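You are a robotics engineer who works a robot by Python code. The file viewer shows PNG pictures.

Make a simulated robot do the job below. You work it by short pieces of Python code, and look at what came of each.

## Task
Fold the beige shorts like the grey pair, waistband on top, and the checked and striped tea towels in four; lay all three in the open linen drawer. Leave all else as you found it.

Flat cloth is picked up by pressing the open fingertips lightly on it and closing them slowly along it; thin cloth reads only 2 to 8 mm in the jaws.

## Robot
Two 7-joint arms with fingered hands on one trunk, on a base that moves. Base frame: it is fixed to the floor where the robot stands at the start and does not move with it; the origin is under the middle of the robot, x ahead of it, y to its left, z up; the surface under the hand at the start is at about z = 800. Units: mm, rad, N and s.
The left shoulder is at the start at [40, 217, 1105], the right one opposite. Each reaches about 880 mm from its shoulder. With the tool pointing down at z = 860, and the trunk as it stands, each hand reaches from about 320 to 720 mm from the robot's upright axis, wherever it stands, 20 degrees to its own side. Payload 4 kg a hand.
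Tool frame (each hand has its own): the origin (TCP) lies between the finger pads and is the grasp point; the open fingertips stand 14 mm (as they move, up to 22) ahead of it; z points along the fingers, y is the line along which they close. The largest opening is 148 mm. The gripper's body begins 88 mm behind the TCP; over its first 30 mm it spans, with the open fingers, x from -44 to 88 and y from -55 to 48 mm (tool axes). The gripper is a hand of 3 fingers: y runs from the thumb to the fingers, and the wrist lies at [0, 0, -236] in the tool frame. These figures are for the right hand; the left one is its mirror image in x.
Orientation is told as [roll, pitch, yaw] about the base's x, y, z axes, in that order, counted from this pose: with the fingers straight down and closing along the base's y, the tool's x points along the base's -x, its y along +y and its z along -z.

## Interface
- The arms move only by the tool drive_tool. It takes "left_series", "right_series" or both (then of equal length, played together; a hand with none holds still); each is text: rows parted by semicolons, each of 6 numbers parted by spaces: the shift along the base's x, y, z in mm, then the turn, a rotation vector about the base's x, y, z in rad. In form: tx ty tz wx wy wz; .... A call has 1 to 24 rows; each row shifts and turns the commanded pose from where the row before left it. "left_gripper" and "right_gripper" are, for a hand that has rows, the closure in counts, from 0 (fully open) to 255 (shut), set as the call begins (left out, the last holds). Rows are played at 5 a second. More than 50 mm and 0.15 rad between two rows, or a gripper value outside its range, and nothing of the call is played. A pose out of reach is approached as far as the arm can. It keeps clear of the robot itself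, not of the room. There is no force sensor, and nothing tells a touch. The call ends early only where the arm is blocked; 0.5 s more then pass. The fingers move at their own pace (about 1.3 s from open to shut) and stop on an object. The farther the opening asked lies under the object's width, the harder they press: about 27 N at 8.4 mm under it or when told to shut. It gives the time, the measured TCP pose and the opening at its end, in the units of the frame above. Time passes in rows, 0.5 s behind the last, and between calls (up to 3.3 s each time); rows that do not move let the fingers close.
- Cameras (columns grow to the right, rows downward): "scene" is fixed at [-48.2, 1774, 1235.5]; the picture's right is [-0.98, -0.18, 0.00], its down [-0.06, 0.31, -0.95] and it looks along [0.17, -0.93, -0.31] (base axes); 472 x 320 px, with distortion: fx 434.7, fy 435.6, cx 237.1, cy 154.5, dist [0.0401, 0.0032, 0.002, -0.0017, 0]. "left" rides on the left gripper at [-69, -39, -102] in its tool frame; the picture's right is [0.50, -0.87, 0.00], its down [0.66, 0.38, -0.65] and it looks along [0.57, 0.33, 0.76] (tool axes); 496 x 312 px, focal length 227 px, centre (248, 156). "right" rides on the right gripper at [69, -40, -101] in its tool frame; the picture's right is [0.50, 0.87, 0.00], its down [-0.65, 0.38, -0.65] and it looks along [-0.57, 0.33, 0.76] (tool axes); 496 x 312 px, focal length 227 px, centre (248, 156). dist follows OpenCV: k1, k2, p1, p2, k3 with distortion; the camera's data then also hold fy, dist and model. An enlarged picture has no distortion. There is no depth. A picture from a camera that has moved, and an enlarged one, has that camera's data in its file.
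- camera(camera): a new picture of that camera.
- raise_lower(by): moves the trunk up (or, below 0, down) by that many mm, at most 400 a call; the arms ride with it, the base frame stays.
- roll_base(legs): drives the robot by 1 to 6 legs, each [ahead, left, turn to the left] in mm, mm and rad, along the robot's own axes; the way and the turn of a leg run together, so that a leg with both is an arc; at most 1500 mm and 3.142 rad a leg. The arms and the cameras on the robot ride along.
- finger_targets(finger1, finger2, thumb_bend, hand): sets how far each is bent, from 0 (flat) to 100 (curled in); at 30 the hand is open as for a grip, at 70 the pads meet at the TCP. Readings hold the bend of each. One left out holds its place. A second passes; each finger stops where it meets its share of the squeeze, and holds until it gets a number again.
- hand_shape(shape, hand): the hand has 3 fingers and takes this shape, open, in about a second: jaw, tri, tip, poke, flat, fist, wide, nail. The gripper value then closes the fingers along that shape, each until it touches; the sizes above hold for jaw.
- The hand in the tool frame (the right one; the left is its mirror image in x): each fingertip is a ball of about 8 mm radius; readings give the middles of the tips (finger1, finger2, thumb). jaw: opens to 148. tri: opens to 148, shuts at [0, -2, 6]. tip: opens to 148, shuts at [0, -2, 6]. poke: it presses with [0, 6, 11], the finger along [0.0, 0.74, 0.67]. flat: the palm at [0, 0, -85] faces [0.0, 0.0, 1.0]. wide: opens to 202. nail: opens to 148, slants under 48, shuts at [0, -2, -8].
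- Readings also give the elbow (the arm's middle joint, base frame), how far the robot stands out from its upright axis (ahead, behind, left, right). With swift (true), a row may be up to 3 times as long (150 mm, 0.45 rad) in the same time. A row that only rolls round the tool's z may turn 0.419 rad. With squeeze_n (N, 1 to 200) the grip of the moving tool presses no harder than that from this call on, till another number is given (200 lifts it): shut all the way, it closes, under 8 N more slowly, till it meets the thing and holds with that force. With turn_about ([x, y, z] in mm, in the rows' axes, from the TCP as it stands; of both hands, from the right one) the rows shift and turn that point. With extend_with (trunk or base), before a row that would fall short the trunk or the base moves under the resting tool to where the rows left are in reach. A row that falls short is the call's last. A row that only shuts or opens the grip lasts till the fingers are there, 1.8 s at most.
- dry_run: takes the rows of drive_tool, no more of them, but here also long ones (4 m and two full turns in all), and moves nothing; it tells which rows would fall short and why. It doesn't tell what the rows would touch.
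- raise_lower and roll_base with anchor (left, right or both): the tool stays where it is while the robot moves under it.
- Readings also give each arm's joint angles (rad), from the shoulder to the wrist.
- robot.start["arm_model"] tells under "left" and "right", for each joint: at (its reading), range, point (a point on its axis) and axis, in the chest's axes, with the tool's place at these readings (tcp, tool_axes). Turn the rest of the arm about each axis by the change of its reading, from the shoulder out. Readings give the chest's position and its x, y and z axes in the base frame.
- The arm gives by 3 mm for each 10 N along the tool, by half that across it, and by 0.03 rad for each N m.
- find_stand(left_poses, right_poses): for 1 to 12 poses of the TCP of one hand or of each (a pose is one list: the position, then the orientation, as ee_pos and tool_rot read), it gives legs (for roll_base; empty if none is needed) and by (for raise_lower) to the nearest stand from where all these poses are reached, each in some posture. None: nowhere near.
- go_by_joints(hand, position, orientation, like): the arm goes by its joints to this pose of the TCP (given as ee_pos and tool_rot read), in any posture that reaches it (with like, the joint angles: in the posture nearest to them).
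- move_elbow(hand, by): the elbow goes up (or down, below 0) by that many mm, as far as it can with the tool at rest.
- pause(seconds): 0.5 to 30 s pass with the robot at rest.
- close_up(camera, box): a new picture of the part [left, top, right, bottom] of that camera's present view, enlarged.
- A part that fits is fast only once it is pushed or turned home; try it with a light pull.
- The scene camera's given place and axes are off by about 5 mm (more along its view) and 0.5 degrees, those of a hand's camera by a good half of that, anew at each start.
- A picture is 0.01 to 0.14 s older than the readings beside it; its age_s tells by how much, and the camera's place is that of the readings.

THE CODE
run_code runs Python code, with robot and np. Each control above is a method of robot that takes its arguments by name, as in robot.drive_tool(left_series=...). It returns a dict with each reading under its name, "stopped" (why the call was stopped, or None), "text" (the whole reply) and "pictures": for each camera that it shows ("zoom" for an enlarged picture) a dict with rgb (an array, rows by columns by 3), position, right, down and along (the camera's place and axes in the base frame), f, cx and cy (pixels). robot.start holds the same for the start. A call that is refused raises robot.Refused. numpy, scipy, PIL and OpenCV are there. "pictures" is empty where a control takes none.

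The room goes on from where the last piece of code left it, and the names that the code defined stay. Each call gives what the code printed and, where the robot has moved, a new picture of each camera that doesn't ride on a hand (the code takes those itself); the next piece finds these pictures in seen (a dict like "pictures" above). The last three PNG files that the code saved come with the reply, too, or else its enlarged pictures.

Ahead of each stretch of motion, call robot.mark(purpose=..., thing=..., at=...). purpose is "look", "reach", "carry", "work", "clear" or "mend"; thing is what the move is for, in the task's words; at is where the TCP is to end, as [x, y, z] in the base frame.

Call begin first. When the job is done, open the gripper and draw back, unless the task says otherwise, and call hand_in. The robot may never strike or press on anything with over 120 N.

Request:
begin()

```text
The code runs in /workdir/runs/start0.
t: 0.0
left_ee_pos: [495.9, 293.6, 940.0]
left_tool_rot: [-0.001, 0.002, 0.001]
left_opening: 147.8
left_shape: jaw
left_bend: [30.0, 30.0, 30.0]
left_fingertips: [[-70.7, 41.3, 5.9], [71.2, 40.6, 5.5], [0.3, -81.9, 5.4]]
left_joint angles: [1.733, 0.899, -1.569, 1.758, -2.147, 2.065, -1.401]
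left_elbow: [288.9, 485.2, 1145.9]
right_ee_pos: [430.8, -135.2, 985.9]
right_tool_rot: [0.0, 0.001, 0.0]
right_opening: 147.7
right_shape: jaw
right_bend: [30.0, 30.0, 30.0]
right_fingertips: [[70.8, 41.1, 5.8], [-71.3, 40.9, 7.9], [0.0, -82.4, 6.1]]
right_joint angles: [1.71, 0.599, -1.351, 1.972, -2.157, 2.255, 2.171]
right_elbow: [353.3, -396.7, 1156.5]
trunk travel left (down, up): [-275.0, 231.0]
robot x, y, heading: [-0.7, -2.7, -0.0]
stands out: [589.0, 276.0, 552.0, 466.0]
chest position: [4.7, 0.2, 1104.5]
chest axes: [[1.0, 0.0, -0.0045], [0.0, 1.0, -0.0006], [0.0045, 0.0006, 1.0]]
at 0 s; pictures: scene
```

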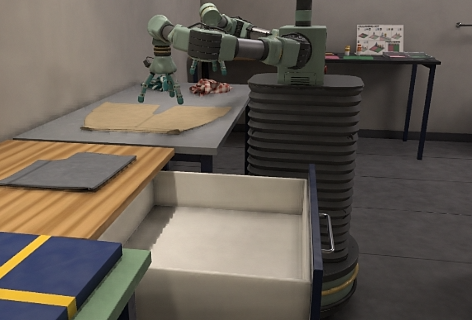

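```python
from PIL import Image
import json
print(robot.start.keys())
print(robot.start['text'])
print(robot.start['arm_model'])
def sv(p,name,scale=1):
    im=Image.fromarray(np.asarray(p['rgb']).astype(np.uint8))
    if scale!=1: im=im.resize((int(im.width*scale),int(im.height*scale)),Image.LANCZOS)
    im.save(name)
P={}
for c in ['scene','left','right']:
    r=robot.camera(camera=c)
    p=r['pictures'][c]; P[c]=p
    print(c,{k:v for k,v in p.items() if k!='rgb'})
    sv(p,c+'.png',2.5)
```

```text
dict_keys(['stopped', 'text', 't', 'left_ee_pos', 'left_tool_rot', 'left_opening', 'left_shape', 'left_bend', 'left_fingertips', 'left_joint angles', 'left_elbow', 'right_ee_pos', 'right_tool_rot', 'right_opening', 'right_shape', 'right_bend', 'right_fingertips', 'right_joint angles', 'right_elbow', 'trunk travel left (down, up)', 'robot x, y, heading', 'stands out', 'chest position', 'chest axes', 'pictures', 'arm_model'])
t: 0.0
left_ee_pos: [495.9, 293.6, 940.0]
left_tool_rot: [-0.001, 0.002, 0.001]
left_opening: 147.8
left_shape: jaw
left_bend: [30.0, 30.0, 30.0]
left_fingertips: [[-70.7, 41.3, 5.9], [71.2, 40.6, 5.5], [0.3, -81.9, 5.4]]
left_joint angles: [1.733, 0.899, -1.569, 1.758, -2.147, 2.065, -1.401]
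left_elbow: [288.9, 485.2, 1145.9]
right_ee_pos: [430.8, -135.2, 985.9]
right_tool_rot: [0.0, 0.001, 0.0]
right_opening: 147.7
right_shape: jaw
right_bend: [30.0, 30.0, 30.0]
right_fingertips: [[70.8, 41.1, 5.8], [-71.3, 40.9, 7.9], [0.0, -82.4, 6.1]]
right_joint angles: [1.71, 0.599, -1.351, 1.972, -2.157, 2.255, 2.171]
right_elbow: [353.3, -396.7, 1156.5]
trunk travel left (down, up): [-275.0, 231.0]
robot x, y, heading: [-0.7, -2.7, -0.0]
stands out: [589.0, 276.0, 552.0, 466.0]
chest position: [4.7, 0.2, 1104.5]
chest axes: [[1.0, 0.0, -0.0045], [0.0, 1.0, -0.0006], [0.0045, 0.0006, 1.0]]
{'left': {'at': [1.73276, 0.89867, -1.56905, 1.75702, -2.14675, 2.06385, -1.40237], 'range': [[-1.15192, 2.96706], [-0.40143, 2.56563], [-2.56563, 2.56563], [0.03491, 2.51327], [-2.86234, 2.86234], [-2.86234, 2.86234], [-3.00197, 3.00197]], 'point': [[35.0, 145.7, 1.1], [35.0, 215.9, 1.1], [102.3, 301.6, 12.5], [282.5, 482.9, 42.9], [362.2, 435.3, 56.4], [483.9, 292.3, 77.1], [484.3, 292.3, 22.1]], 'axis': [[0.0, -1.0, -0.0006], [-0.1657, -0.0006, 0.9862], [-0.6141, -0.7824, -0.1036], [0.1671, -0.0005, -0.9859], [-0.6444, 0.7568, -0.1096], [0.1409, 0.8534, 0.5018], [-0.0081, -0.0005, 1.0]], 'slides': [False, False, False, False, False, False, False], 'tcp': [485.8, 292.4, -158.5], 'tool_axes': [[-1.0, -0.0003, -0.0081], [-0.0003, 1.0, 0.0005], [0.0081, 0.0005, -1.0]]}, 'right': {'at': [1.71077, 0.59847, -1.35106, 1.97187, -2.15705, 2.25427, 2.17102], 'range': [[-1.15192, 2.96706], [-0.40143, 2.56563], [-2.56563, 2.56563], [0.03491, 2.51327], [-2.86234, 2.86234], [-2.86234, 2.86234], [-3.00197, 3.00197]], 'point': [[35.0, -147.1, 0.9], [35.0, -217.3, 0.8], [124.6, -279.0, 13.8], [349.0, -398.8, 53.1], [391.2, -319.4, 79.9], [420.1, -137.7, 122.5], [420.5, -137.6, 67.5]], 'axis': [[0.0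, -1.0, -0.0006], [0.144, 0.0006, -0.9896], [0.8176, -0.5634, 0.1186], [-0.262, -0.1806, 0.948], [0.1528, 0.9622, 0.2256], [-0.4855, 0.7149, -0.5033], [0.0079, 0.001, -1.0]], 'slides': [False, False, False, False, False, False, False], 'tcp': [421.9, -137.4, -113.2], 'tool_axes': [[-1.0, -0.0003, -0.0079], [-0.0003, 1.0, 0.001], [0.0079, 0.001, -1.0]]}}
scene {'position': array([ -48.2, 1774. , 1235.5]), 'right': array([-0.9832, -0.1826,  0.    ]), 'down': array([-0.057,  0.307, -0.95 ]), 'along': array([ 0.1734, -0.934 , -0.3122]), 'f': 434.7, 'cx': 237.1, 'cy': 154.5, 'fy': 435.6, 'dist': array([ 0.0401,  0.0032,  0.002 , -0.0017,  0.    ]), 'model': 'radial', 'age_s': 0.036}
left {'position': array([ 563.2,  255.6, 1041.2]), 'right': array([-5.002e-01, -8.659e-01,  1.000e-04]), 'down': array([-0.655 ,  0.3785,  0.6539]), 'along': array([-0.5663,  0.3271, -0.7565]), 'f': 227.0, 'cx': 248.0, 'cy': 156.0, 'age_s': 0.018}
right {'position': array([ 362.6, -175.9, 1086.7]), 'right': array([-5.006e-01,  8.657e-01,  8.000e-04]), 'down': array([0.6565, 0.379 , 0.6521]), 'along': array([ 0.5642,  0.3269, -0.7581]), 'f': 227.0, 'cx': 248.0, 'cy': 156.0, 'age_s': 0.036}
at 0 s; pictures: scene.png, left.png, right.png
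```

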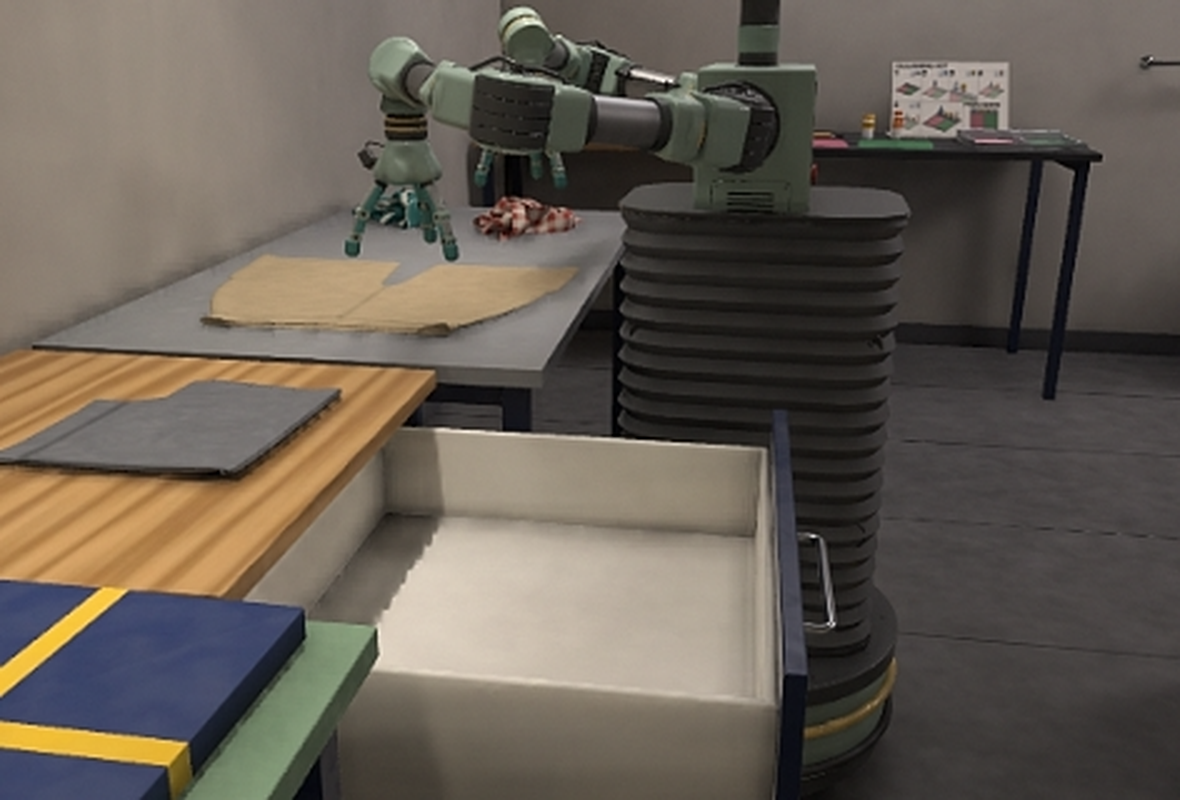

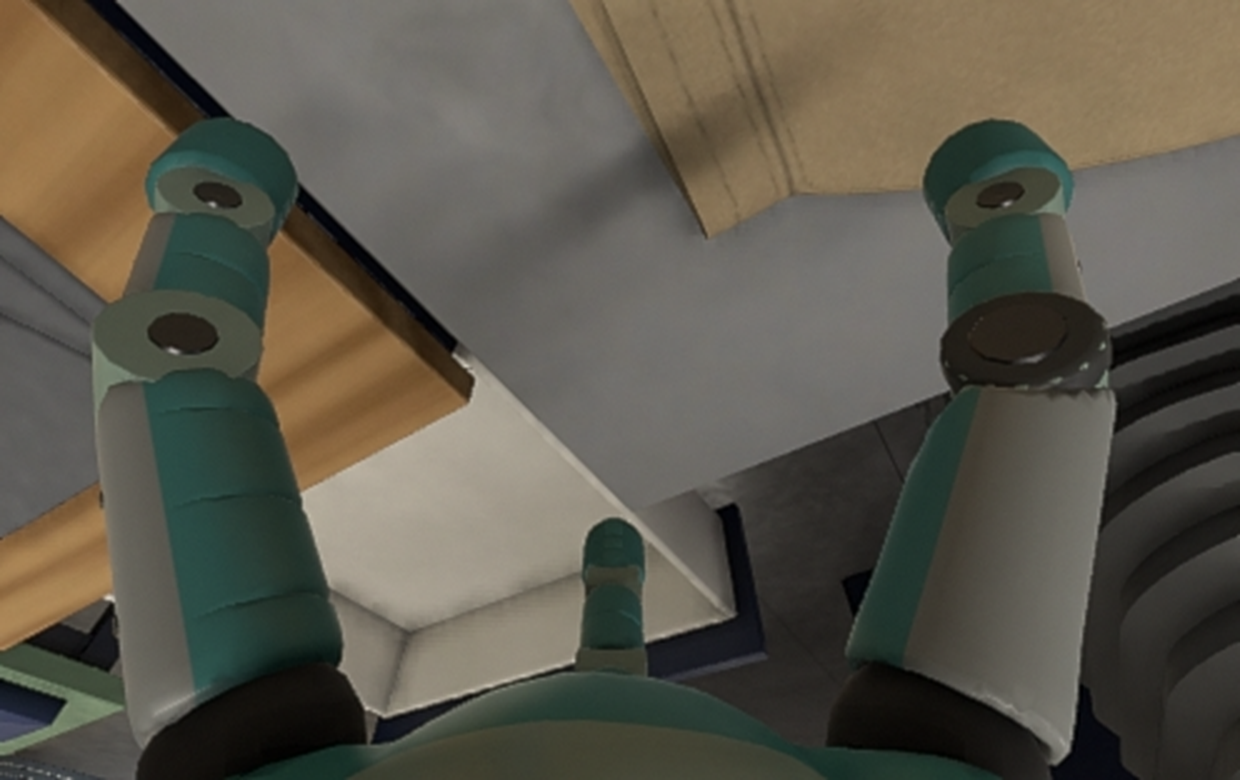

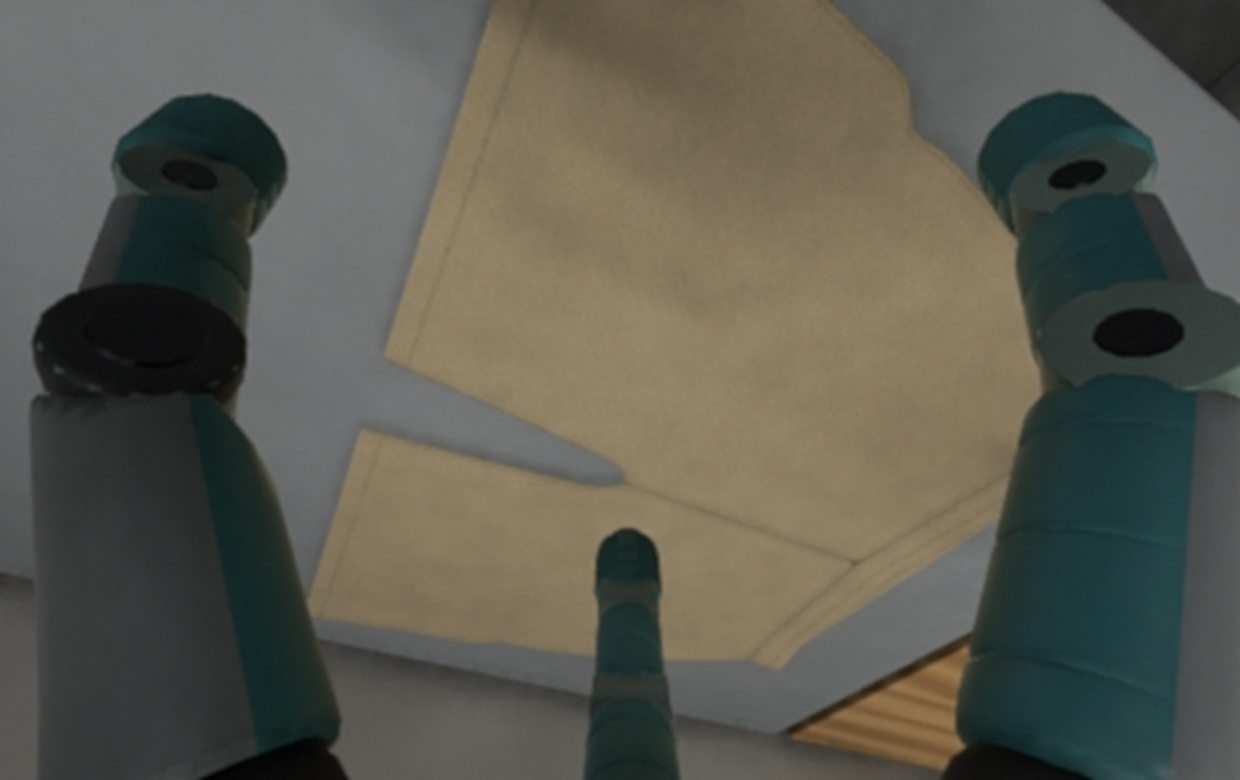

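```python
Z={}
for n,b in [('grey',[0,135,160,215]),('shorts',[70,85,250,145]),('towels',[130,65,260,110])]:
    r=robot.close_up(camera='scene',box=b)
    p=r['pictures']['zoom']; Z[n]=p
    print(n,p['rgb'].shape,{k:v for k,v in p.items() if k!='rgb'})
    sv(p,n+'.png',2)
```

```text
grey (319, 472, 3) {'position': array([ -48.2, 1774. , 1235.5]), 'right': array([-0.9832, -0.1826,  0.    ]), 'down': array([-0.057,  0.307, -0.95 ]), 'along': array([ 0.1734, -0.934 , -0.3122]), 'f': 1307.7, 'cx': 703.0, 'cy': 98.1, 'age_s': 0.036}
shorts (319, 472, 3) {'position': array([ -48.2, 1774. , 1235.5]), 'right': array([-0.9832, -0.1826,  0.    ]), 'down': array([-0.057,  0.307, -0.95 ]), 'along': array([ 0.1734, -0.934 , -0.3122]), 'f': 1147.6, 'cx': 437.8, 'cy': 263.4, 'age_s': 0.036}
towels (319, 472, 3) {'position': array([ -48.2, 1774. , 1235.5]), 'right': array([-0.9832, -0.1826,  0.    ]), 'down': array([-0.057,  0.307, -0.95 ]), 'along': array([ 0.1734, -0.934 , -0.3122]), 'f': 1582.4, 'cx': 388.3, 'cy': 402.5, 'age_s': 0.036}
at 0 s; pictures: grey.png, shorts.png, towels.png
```

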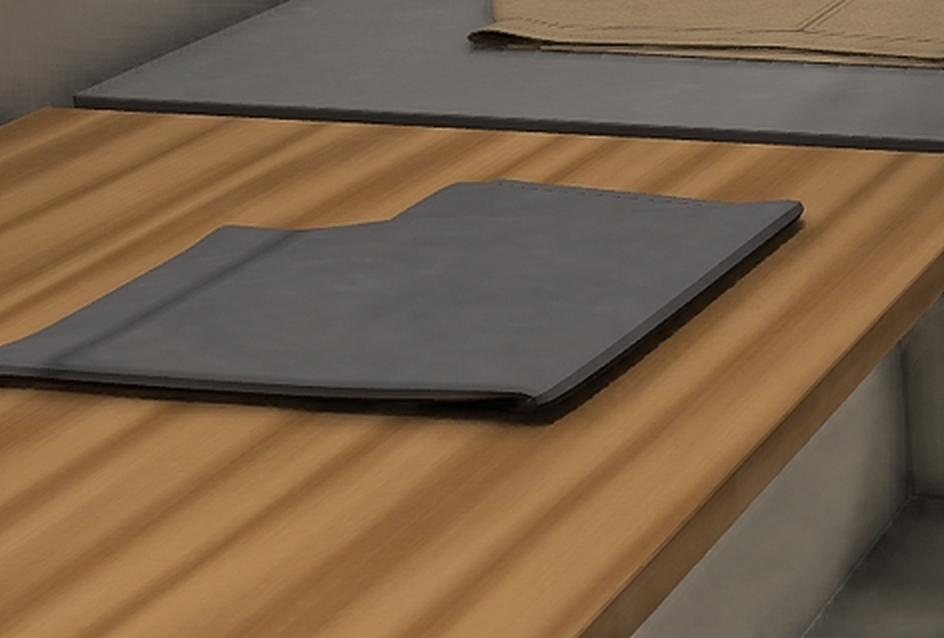

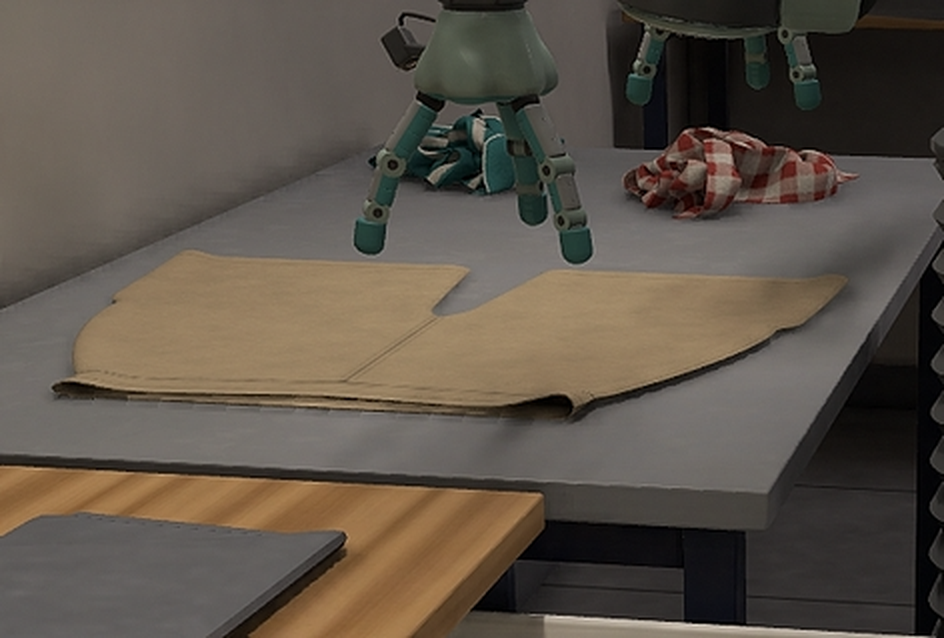

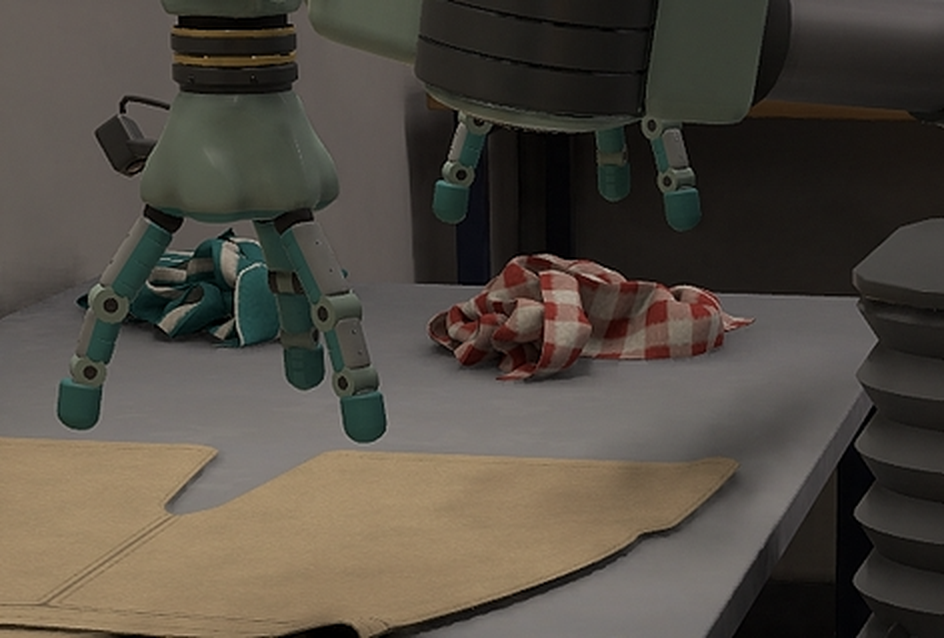

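```python
import cv2
from PIL import ImageDraw
def proj(p,X):
    X=np.asarray(X,float); d=X-np.asarray(p['position'])
    z=d@np.asarray(p['along']); x=d@np.asarray(p['right'])/z; y=d@np.asarray(p['down'])/z
    if 'dist' in p and p['dist'] is not None:
        k1,k2,p1,p2,k3=p['dist']; r2=x*x+y*y; s=1+k1*r2+k2*r2*r2+k3*r2**3
        x,y=x*s+2*p1*x*y+p2*(r2+2*x*x), y*s+p1*(r2+2*y*y)+2*p2*x*y
    u=p['cx']+p['f']*x; v=p['cy']+p.get('fy',p['f'])*y
    u=np.where(z>1,u,-1e4); v=np.where(z>1,v,-1e4)
    return np.stack([u,v],-1)
def ray(p,u,v):
    x=(u-p['cx'])/p['f']; y=(v-p['cy'])/p.get('fy',p['f'])
    if 'dist' in p and p['dist'] is not None:
        x,y=cv2.undistortPoints(np.array([[[x,y]]],float),np.eye(3),np.asarray(p['dist']))[0,0]
    d=x*np.asarray(p['right'])+y*np.asarray(p['down'])+np.asarray(p['along'])
    return np.asarray(p['position'],float),d/np.linalg.norm(d)
def bp(p,u,v,z=800,s=1):
    o,d=ray(p,(u+.5)/s-.5 if s!=1 else u,(v+.5)/s-.5 if s!=1 else v); return o+d*(z-o[2])/d[2]
def tri(*obs):
    A=np.zeros((3,3));b=np.zeros(3);R=[]
    for p,u,v,s in obs:
        o,d=ray(p,(u+.5)/s-.5,(v+.5)/s-.5); M=np.eye(3)-np.outer(d,d); A+=M;b+=M@o;R.append((o,M))
    X=np.linalg.solve(A,b); return X,[round(float(np.linalg.norm(M@(X-o))),1) for o,M in R]
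def ortho(p,xr,yr,z=800,res=1.0,name=None,grid=100,marks=None):
    # picture: up=+x, left=+y
    xs=np.arange(xr[1],xr[0],-res); ys=np.arange(yr[1],yr[0],-res)
    Y,X=np.meshgrid(ys,xs); W=np.stack([X,Y,np.full_like(X,z,dtype=float)],-1)
    uv=proj(p,W).astype(np.float32)
    im=cv2.remap(np.asarray(p['rgb']).astype(np.uint8),uv[...,0],uv[...,1],cv2.INTER_CUBIC)
    if name is None: return im
    I=Image.fromarray(im); D=ImageDraw.Draw(I,'RGBA')
    if grid:
        for x in range(int(np.ceil(xr[0]/grid)*grid),int(xr[1])+1,grid):
            r=(xr[1]-x)/res; D.line([(0,r),(I.width,r)],fill=(255,255,0,70)); D.text((2,r+1),str(x),fill=(255,255,0,255))
        for y in range(int(np.ceil(yr[0]/grid)*grid),int(yr[1])+1,grid):
            c=(yr[1]-y)/res; D.line([(c,0),(c,I.height)],fill=(255,255,0,70)); D.text((c+2,2),str(y),fill=(255,255,0,255))
    for m in (marks or []):
        c=(yr[1]-m[1])/res; r=(xr[1]-m[0])/res; D.ellipse([c-4,r-4,c+4,r+4],outline=(255,0,255,255),width=2)
    I.save(name); return im
_=ortho(P['scene'],(-100,1100),(-1200,1300),res=2,name='o1.png')
_=ortho(P['right'],(200,1100),(-500,600),res=1,name='o2.png')
_=ortho(P['left'],(0,900),(-100,1000),res=1,name='o3.png')
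```

```text
at 0 s; pictures: o1.png, o2.png, o3.png
```

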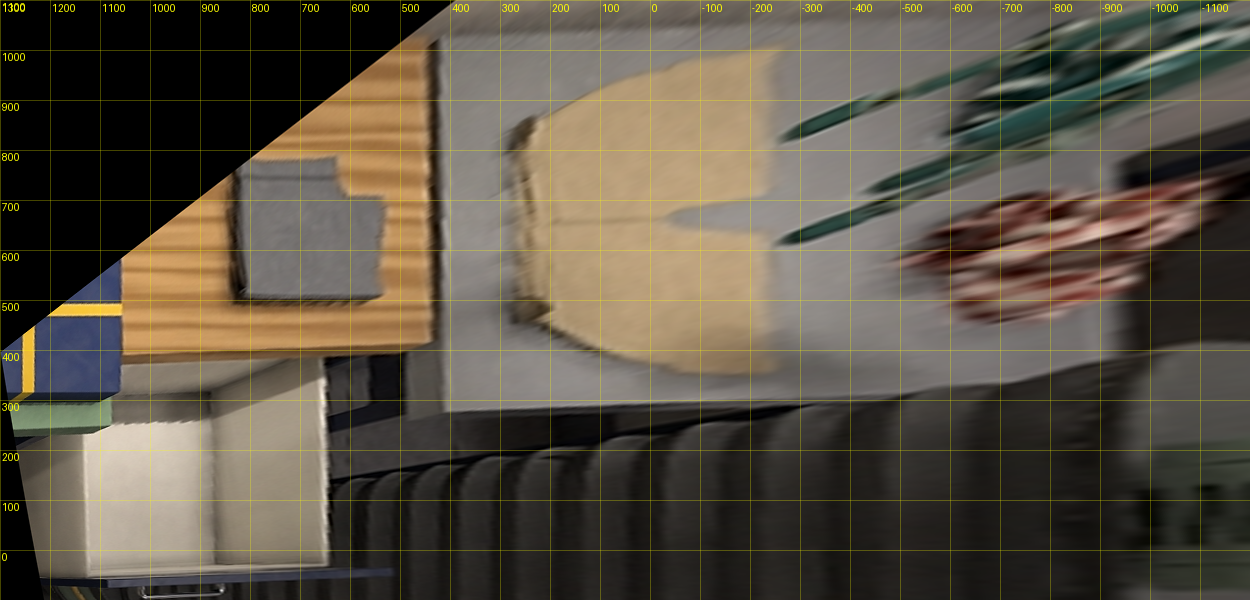

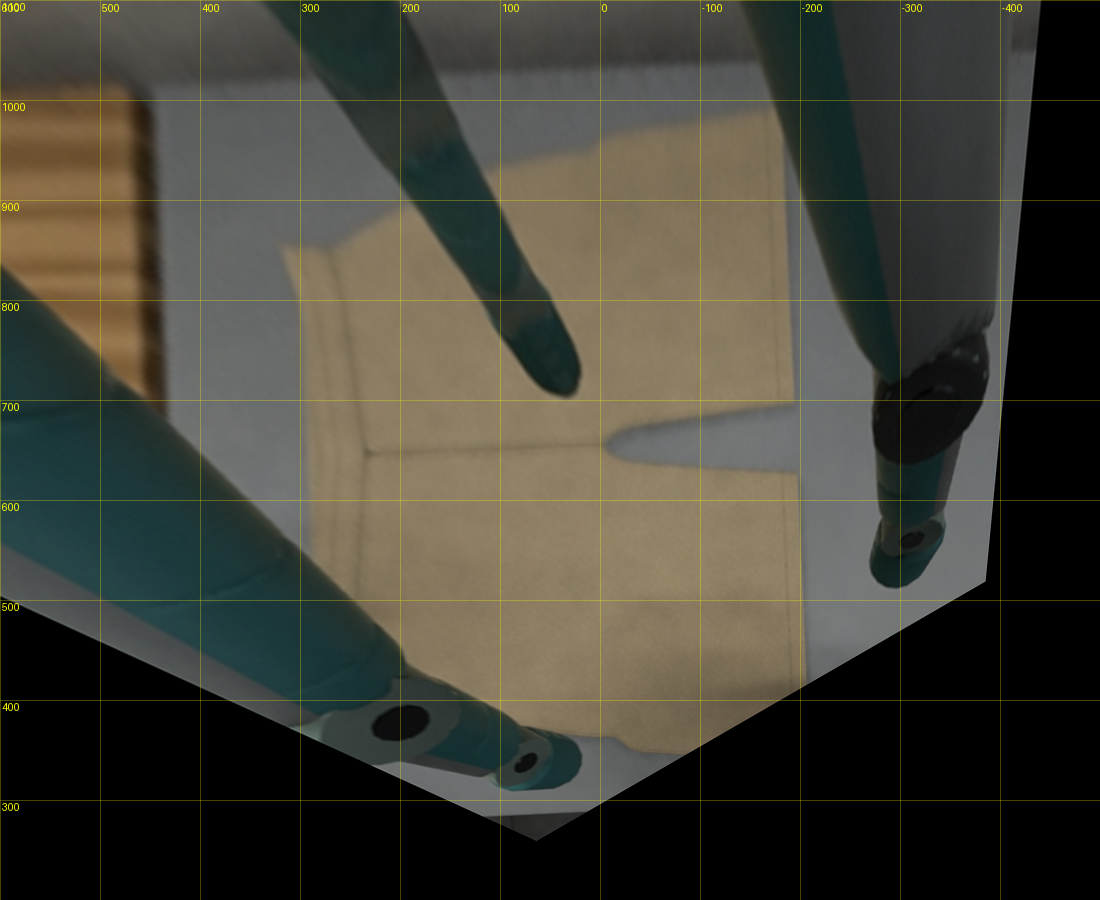

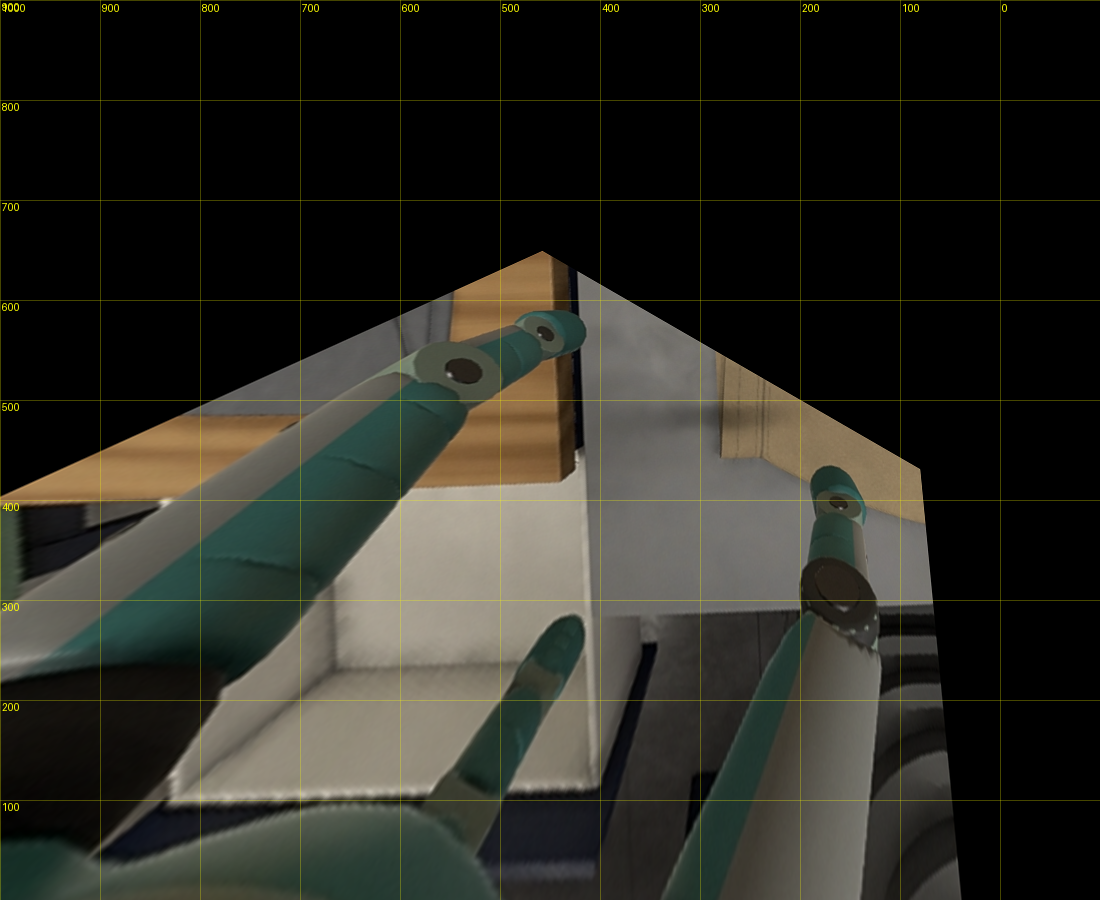

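```python
for n,b in [('g1',[0,145,75,195]),('g2',[65,145,140,195])]:
    r=robot.close_up(camera='scene',box=b)
    p=r['pictures']['zoom']; Z[n]=p
    a=np.clip((np.asarray(p['rgb']).astype(float)/255)**0.7*1.25*255,0,255).astype(np.uint8)
    Image.fromarray(a).resize((1180,797),Image.LANCZOS).save(n+'.png')
q=dict(Z['grey']); q['rgb']=np.clip((np.asarray(q['rgb']).astype(float)-40)*3,0,255)
_=ortho(q,(400,900),(430,930),z=810,res=0.6,name='o1.png',grid=50)
print(tri((P['scene'],541,371,2.5),(P['left'],639,511,2.5)))
print(tri((P['scene'],436,371,2.5),(P['left'],468,403,2.5)))
print(tri((P['scene'],33,346,2.5),(P['right'],783,733,2.5)))
print(tri((Z['shorts'],437,316,2),(P['right'],627,478,2.5)))
print(tri((Z['shorts'],347,380,2),(P['right'],856,564,2.5)))
print(tri((Z['shorts'],553,270,2),(P['right'],386,356,2.5)))
print(tri((Z['shorts'],470,268,2),(P['right'],362,429,2.5)))
print(tri((Z['shorts'],572,408,2),(P['left'],708,238,2.5)))
```

```text
(array([278.00503918, 405.75637268, 796.67045525]), [0.1, 0.1])
(array([416.10913306, 440.70032399, 798.98166178]), [1.6, 1.6])
(array([1000.54476635,  450.27460003,  804.40882742]), [2.2, 2.2])
(array([652.41784034,  -3.52584017, 802.3470664 ]), [3.3, 3.3])
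(array([639.25103246, 222.62077747, 808.40224753]), [0.6, 0.6])
(array([ 617.38004236, -195.05741503,  806.64673367]), [1.2, 1.2])
(array([ 694.26421958, -192.5582639 ,  804.59382282]), [0.9, 0.9])
(array([447.49899654, 278.26091583, 810.72220349]), [0.3, 0.3])
at 0 s; pictures: g1.png, g2.png, o1.png
```

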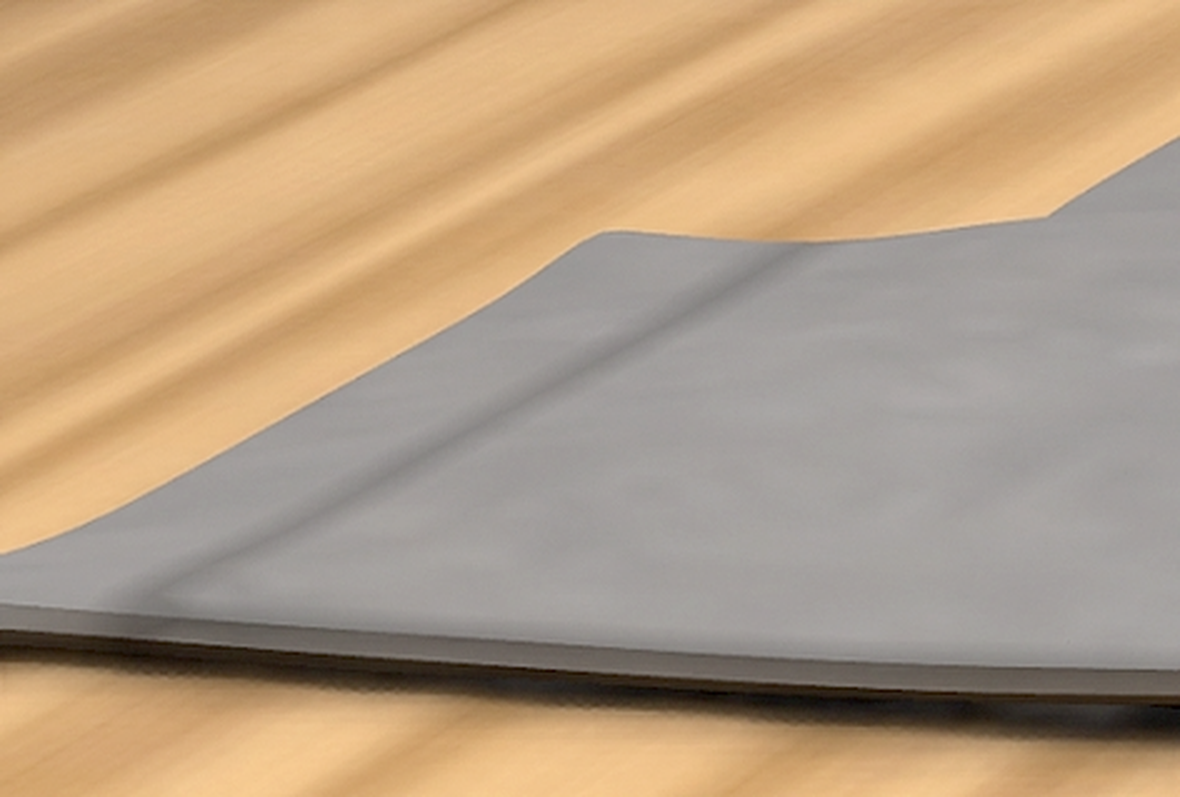

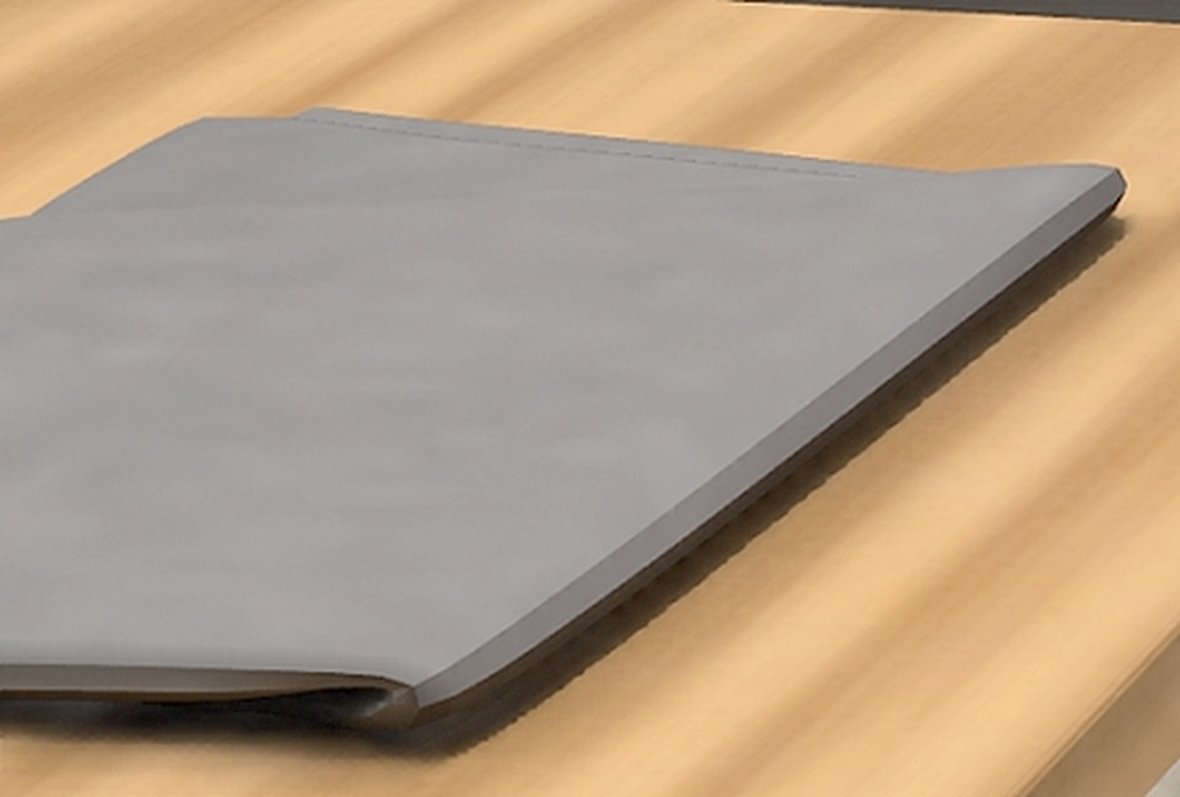

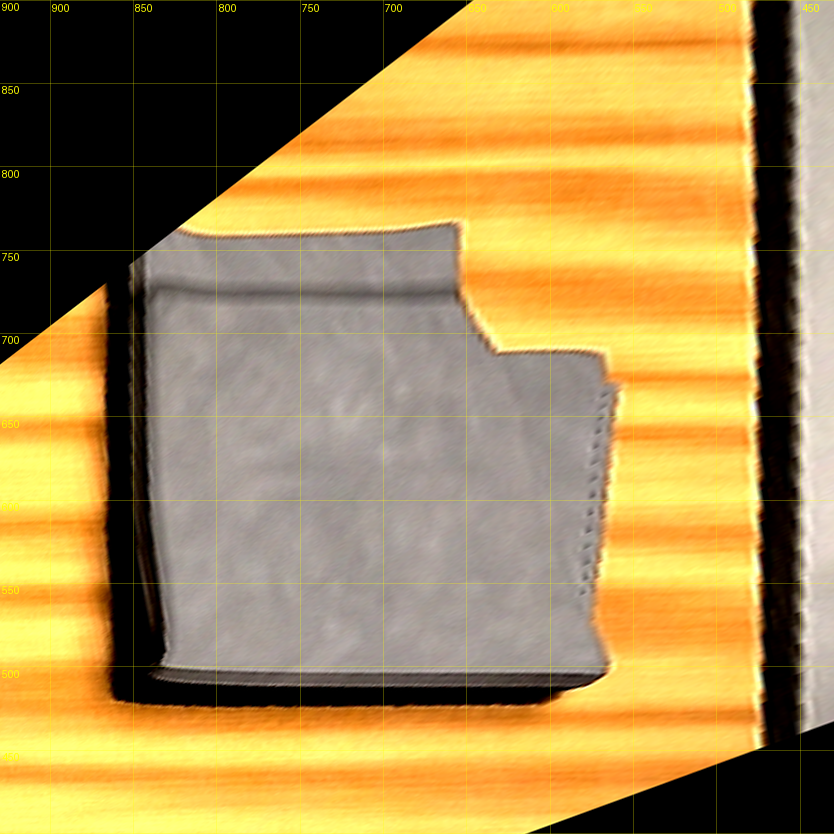

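```python
for n,c,b in [('d1','scene',[90,150,345,320]),('d2','left',[100,130,340,295]),('d3','scene',[170,60,400,220])]:
    r=robot.close_up(camera=c,box=b)
    p=r['pictures']['zoom']; Z[n]=p
    a=np.clip((np.asarray(p['rgb']).astype(float)/255)**0.7*1.1*255,0,255).astype(np.uint8)
    Image.fromarray(a).resize((a.shape[1]*2,a.shape[0]*2),Image.LANCZOS).save(n+'.png')
```

```text
at 0 s; pictures: d1.png, d2.png, d3.png
```

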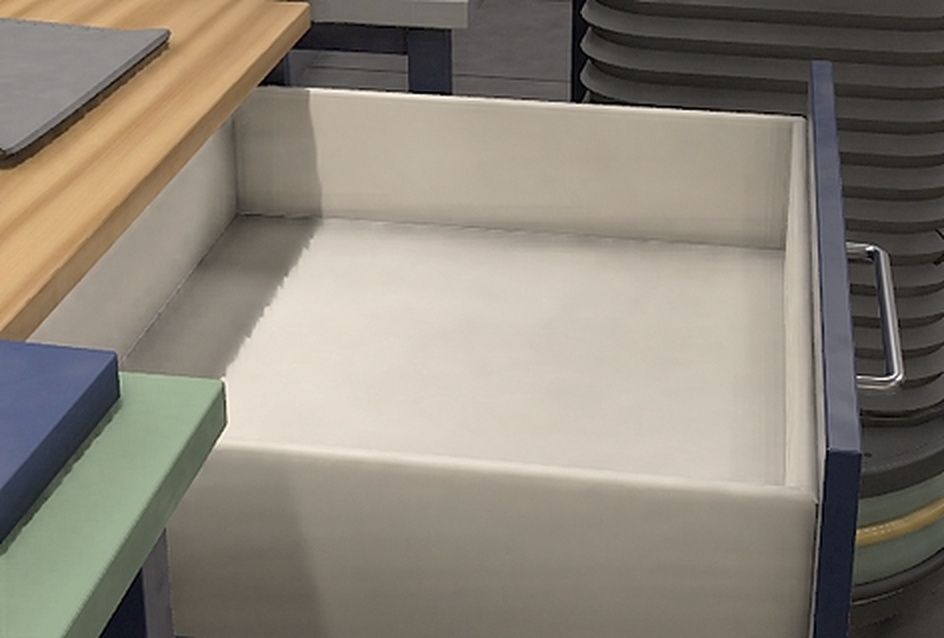

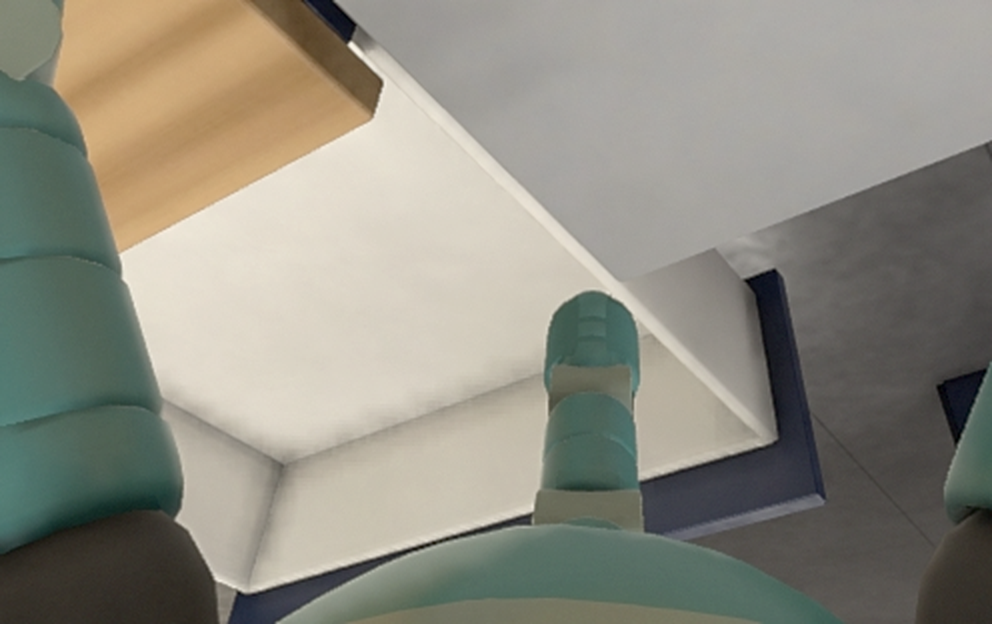

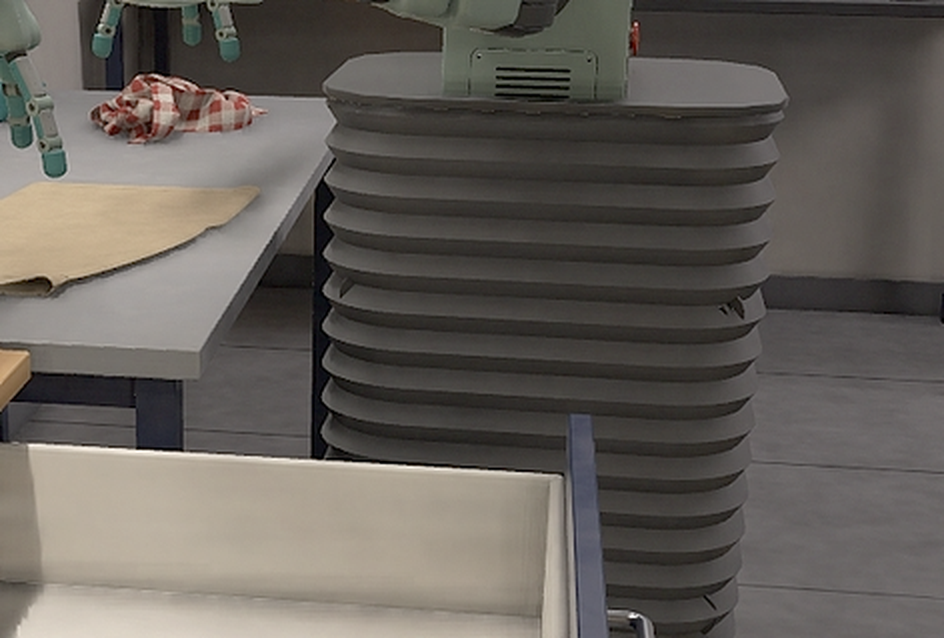

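```python
print('front -y top outer',tri((Z['d1'],805,116,2),(Z['d2'],775,439,2)))
print('front +y top',tri((Z['d1'],812,492,2),(Z['d2'],247,590,2)))
print('panel -y top',tri((Z['d1'],812,62,2),(Z['d2'],823,496,2)))
print('floor front -y',tri((Z['d1'],784,248,2),(Z['d2'],662,333,2)))
for z in (540,560,580):
    print(z,bp(Z['d1'],784,248,z,2),bp(Z['d1'],238,212,z,2),bp(Z['d2'],285,463,z,2))
for u,v in [(0,0)]: pass
print('wood front',bp(Z['d1'],309,3,800,2),bp(Z['d1'],0,325,800,2))
print('towel red', bp(Z['towels'],510,380,800,2), bp(Z['towels'],755,320,805,2),bp(Z['towels'],430,335,810,2),bp(Z['towels'],720,355,800,2))
print('towel teal', bp(Z['towels'],240,346,800,2), bp(Z['towels'],80,303,805,2),bp(Z['towels'],160,340,800,2))
print('table end', bp(Z['towels'],850,296,800,2), bp(Z['towels'],420,284,800,2),bp(Z['towels'],865,393,800,2))
for z in (940,960,980): print('trunk top',z,[np.round(bp(Z['d3'],u,v,z,2)) for u,v in [(324,88),(788,100),(550,105),(550,55)]])
```

```text
front -y top outer (array([-31.61847026, 449.25802484, 723.59478327]), [1.6, 1.6])
front +y top (array([ -52.20180713, 1009.31801232,  722.46022191]), [2.0, 2.0])
panel -y top (array([-36.24279984, 424.04234824, 767.24827135]), [1.2, 1.2])
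floor front -y (array([-14.86710581, 523.15742889, 624.75360409]), [10.5, 10.5])
540 [-17.76883631 328.83015821 540.        ] [534.57867098 346.80361813 540.        ] [-126.32802962 1100.43841582  540.        ]
560 [-18.64392369 370.38788192 560.        ] [517.82011825 387.8444918  560.        ] [ -98.81294464 1066.72578949  560.        ]
580 [-19.51901107 411.94560562 580.        ] [501.06156553 428.88536547 580.        ] [ -71.29785966 1033.01316316  580.        ]
wood front [414.75413675 442.40787812 800.        ] [ 392.79088835 1045.31752218  800.        ]
towel red [ 575.14085916 -492.00709126  800.        ] [ 440.60669622 -759.95649847  805.        ] [ 672.81840318 -614.27576156  810.        ] [ 442.13447857 -623.88182245  800.        ]
towel teal [ 822.79480425 -594.02730778  800.        ] [1016.34799985 -740.58783992  805.        ] [ 894.92096006 -608.57071365  800.        ]
table end [ 389.12916277 -926.69858168  800.        ] [ 773.60450842 -923.04013738  800.        ] [ 306.71968619 -489.50304434  800.        ]
trunk top 940 [array([ 257., -124.,  940.]), array([-239., -132.,  940.]), array([  7., -53., 940.]), array([  22., -440.,  940.])]
trunk top 960 [array([236.,   5., 960.]), array([-226.,   -3.,  960.]), array([  3.,  70., 960.]), array([  17., -290.,  960.])]
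trunk top 980 [array([215., 133., 980.]), array([-213.,  126.,  980.]), array([ -0., 194., 980.]), array([  12., -140.,  980.])]
at 0 s; pictures: none, as the robot has not moved
```

```python
from scipy.spatial.transform import Rotation as Rot, Slerp
from scipy.interpolate import CubicSpline, PchipInterpolator
R0=np.diag([-1.,1,-1])
def RR(roll=0,pitch=0,yaw=0): return Rot.from_euler('xyz',[roll,pitch,yaw]).as_matrix()@R0
def Ry(yawdeg,tiltdeg=0,tiltdir=0):
    # yaw, then lean the fingers by tilt toward the horizontal direction tiltdir (deg)
    a=np.radians(tiltdir); ax=np.array([np.sin(a),-np.cos(a),0])
    return Rot.from_rotvec(ax*np.radians(tiltdeg)).as_matrix()@RR(0,0,np.radians(yawdeg))
def rpy(R): return Rot.from_matrix(R@R0.T).as_euler('xyz')
S={'last':robot.start}
CMD={}
def sync(r=None,hands=('left','right')):
    r=r or S['last']
    for h in hands: CMD[h]=(np.array(r[h+'_ee_pos'],float),RR(*r[h+'_tool_rot']))
sync()
def show(r):
    S['last']=r
    print('t',r['t'],'stopped',r['stopped'],'base',r['robot x, y, heading'],'chest z',r['chest position'][2])
    for h in ('left','right'):
        print(' ',h,r[h+'_ee_pos'],r[h+'_tool_rot'],'open',r[h+'_opening'],'cmd',np.round(CMD[h][0],1),'elb',r[h+'_elbow'],'q',r[h+'_joint angles'])
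def path(h,wps,n,ease=True,ts=None):
    p0,Ra=CMD[h]
    ps=[p0]+[np.array(w[0],float) for w in wps]; Rs=[Ra]
    for w in wps: Rs.append(Rs[-1] if len(w)<2 or w[1] is None else w[1])
    if ts is None:
        d=[max(np.linalg.norm(ps[i+1]-ps[i]),300*Rot.from_matrix(Rs[i+1]@Rs[i].T).magnitude(),1e-3) for i in range(len(ps)-1)]
        t=np.r_[0,np.cumsum(d)]; t/=t[-1]
    else: t=np.r_[0,ts]/ts[-1]
    u=np.arange(1,n+1)/n
    if ease:
        g=np.linspace(0,1,201); v=np.minimum(1,np.minimum(g,1-g)/0.2+0.15); c=np.r_[0,np.cumsum((v[1:]+v[:-1])/2)]; u=np.interp(u,g,c/c[-1])
    u=np.clip(u,0,1)
    Pp=PchipInterpolator(t,np.array(ps))(u); Rr=Slerp(t,Rot.from_matrix(np.array(Rs)))(u).as_matrix()
    return list(zip(Pp,Rr))
def rows(h,poses,start=None):
    p,R=start or CMD[h]; out=[]
    for q,Q in poses:
        out.append(np.r_[q-p,Rot.from_matrix(Q@R.T).as_rotvec()]); p,R=q,Q
    return np.array(out)
def ser(a): return '; '.join(' '.join(f'{v:.2f}' if i<3 else f'{v:.5f}' for i,v in enumerate(r)) for r in a)
def play(L=None,R=None,lg=None,rg=None,dry=False,quiet=False,**kw):
    n=len(L or R); r=None
    for i in range(0,n,24):
        a={}
        for h,T,g in (('left',L,lg),('right',R,rg)):
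            if T:
                a[h+'_series']=ser(rows(h,T[i:i+24],T[i-1] if i else None))
                if g is not None and not dry and i==0: a[h+'_gripper']=int(g)
        if dry:
            print(robot.dry_run(**a)['text']); return
        r=robot.drive_tool(**a,**kw)
        for h,T in (('left',L),('right',R)):
            if T: CMD[h]=T[i:i+24][-1]
        if r['stopped']:
            print('STOP',r['stopped']); sync(r); break
    S['last']=r
    if not quiet: show(r)
    return r
def mv(L=None,R=None,speed=170,n=None,ease=True,ts=None,**kw):
    if n is None:
        n=1
        while True:
            ok=True
            for h,w in (('left',L),('right',R)):
                if w:
                    a=rows(h,path(h,w,n,ease,ts))
                    if np.linalg.norm(a[:,:3],axis=1).max()>min(49,speed/5*1.2) or np.linalg.norm(a[:,3:],axis=1).max()>0.145: ok=False
            if ok: break
            n+=1
    return play(path('left',L,n,ease,ts) if L else None,path('right',R,n,ease,ts) if R else None,**kw)
def cam(c,name=None,s=2.5,gam=1.0):
    p=robot.camera(camera=c)['pictures'][c]; P[c]=p
    if name:
        q=dict(p); q['rgb']=np.clip((np.asarray(p['rgb'])/255.)**gam*255,0,255); sv(q,name,s)
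    return p
def zoom(c,box,name,s=2,gam=1.0):
    p=robot.close_up(camera=c,box=[int(v) for v in box])['pictures']['zoom']; Z[name]=p
    q=dict(p); q['rgb']=np.clip((np.asarray(p['rgb'])/255.)**gam*255,0,255); sv(q,name+'.png',s); return p
def zoomat(c,X,w,name,s=2,gam=0.85):
    p=cam(c); u,v=proj(p,X); H,W=p['rgb'].shape[:2]; h=w*H/W
    u=np.clip(u,w/2,W-w/2); v=np.clip(v,h/2,H-h/2)
    return zoom(c,[u-w/2,v-h/2,u+w/2,v+h/2],name,s,gam)
print('near hem corner',bp(Z['shorts'],848,280,806,2),'far hem',bp(Z['shorts'],190,252,808,2))
mv(L=[((463,249,880),Ry(90))],R=[((360,-178,880),Ry(90))],dry=True)
robot.mark(purpose='reach',thing='beige shorts',at=[463,249,880])
r=mv(L=[((463,249,880),Ry(90))],R=[((360,-178,880),Ry(90))],lg=140,rg=140)
print(r['left_fingertips'],r['right_fingertips'],r['left_bend'])
cam('left','left.png');cam('right','right.png')
```

```text
near hem corner [ 343.92169322 -200.83071689  806.        ] far hem [ 974.22033617 -201.73573329  808.        ]
every row is in reach
left fingertips at the last pose, as now bent (base frame): [[419.0, 319.0, 876.0], [419.0, 177.0, 875.0], [542.0, 248.0, 875.0]]
right fingertips at the last pose, as now bent (base frame): [[318.0, -251.0, 876.0], [318.0, -109.0, 876.0], [441.0, -180.0, 876.0]]
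t 3.9 stopped None base [-0.7, -2.7, -0.0] chest z 1104.3
  left [460.5, 248.8, 881.7] [0.002, 0.004, 1.57] open 66.6 cmd [463. 249. 880.] elb [297.0, 475.9, 1070.9] q [1.401, 0.859, -1.285, 1.948, -2.384, 2.185, 0.302]
  right [359.0, -180.1, 881.8] [0.002, 0.004, 1.57] open 66.3 cmd [ 360. -178.  880.] elb [318.3, -454.1, 1120.9] q [1.635, 0.794, -1.592, 2.339, -2.129, 1.895, 0.935]
[[-36.2, 19.4, 6.7], [35.3, 21.1, 5.8], [0.2, -41.6, 5.1]] [[34.8, 20.8, 5.9], [-35.0, 20.1, 5.9], [-0.5, -42.1, 5.6]] [52.0, 52.0, 52.0]
at 4 s; pictures: scene, left.png, right.png
```

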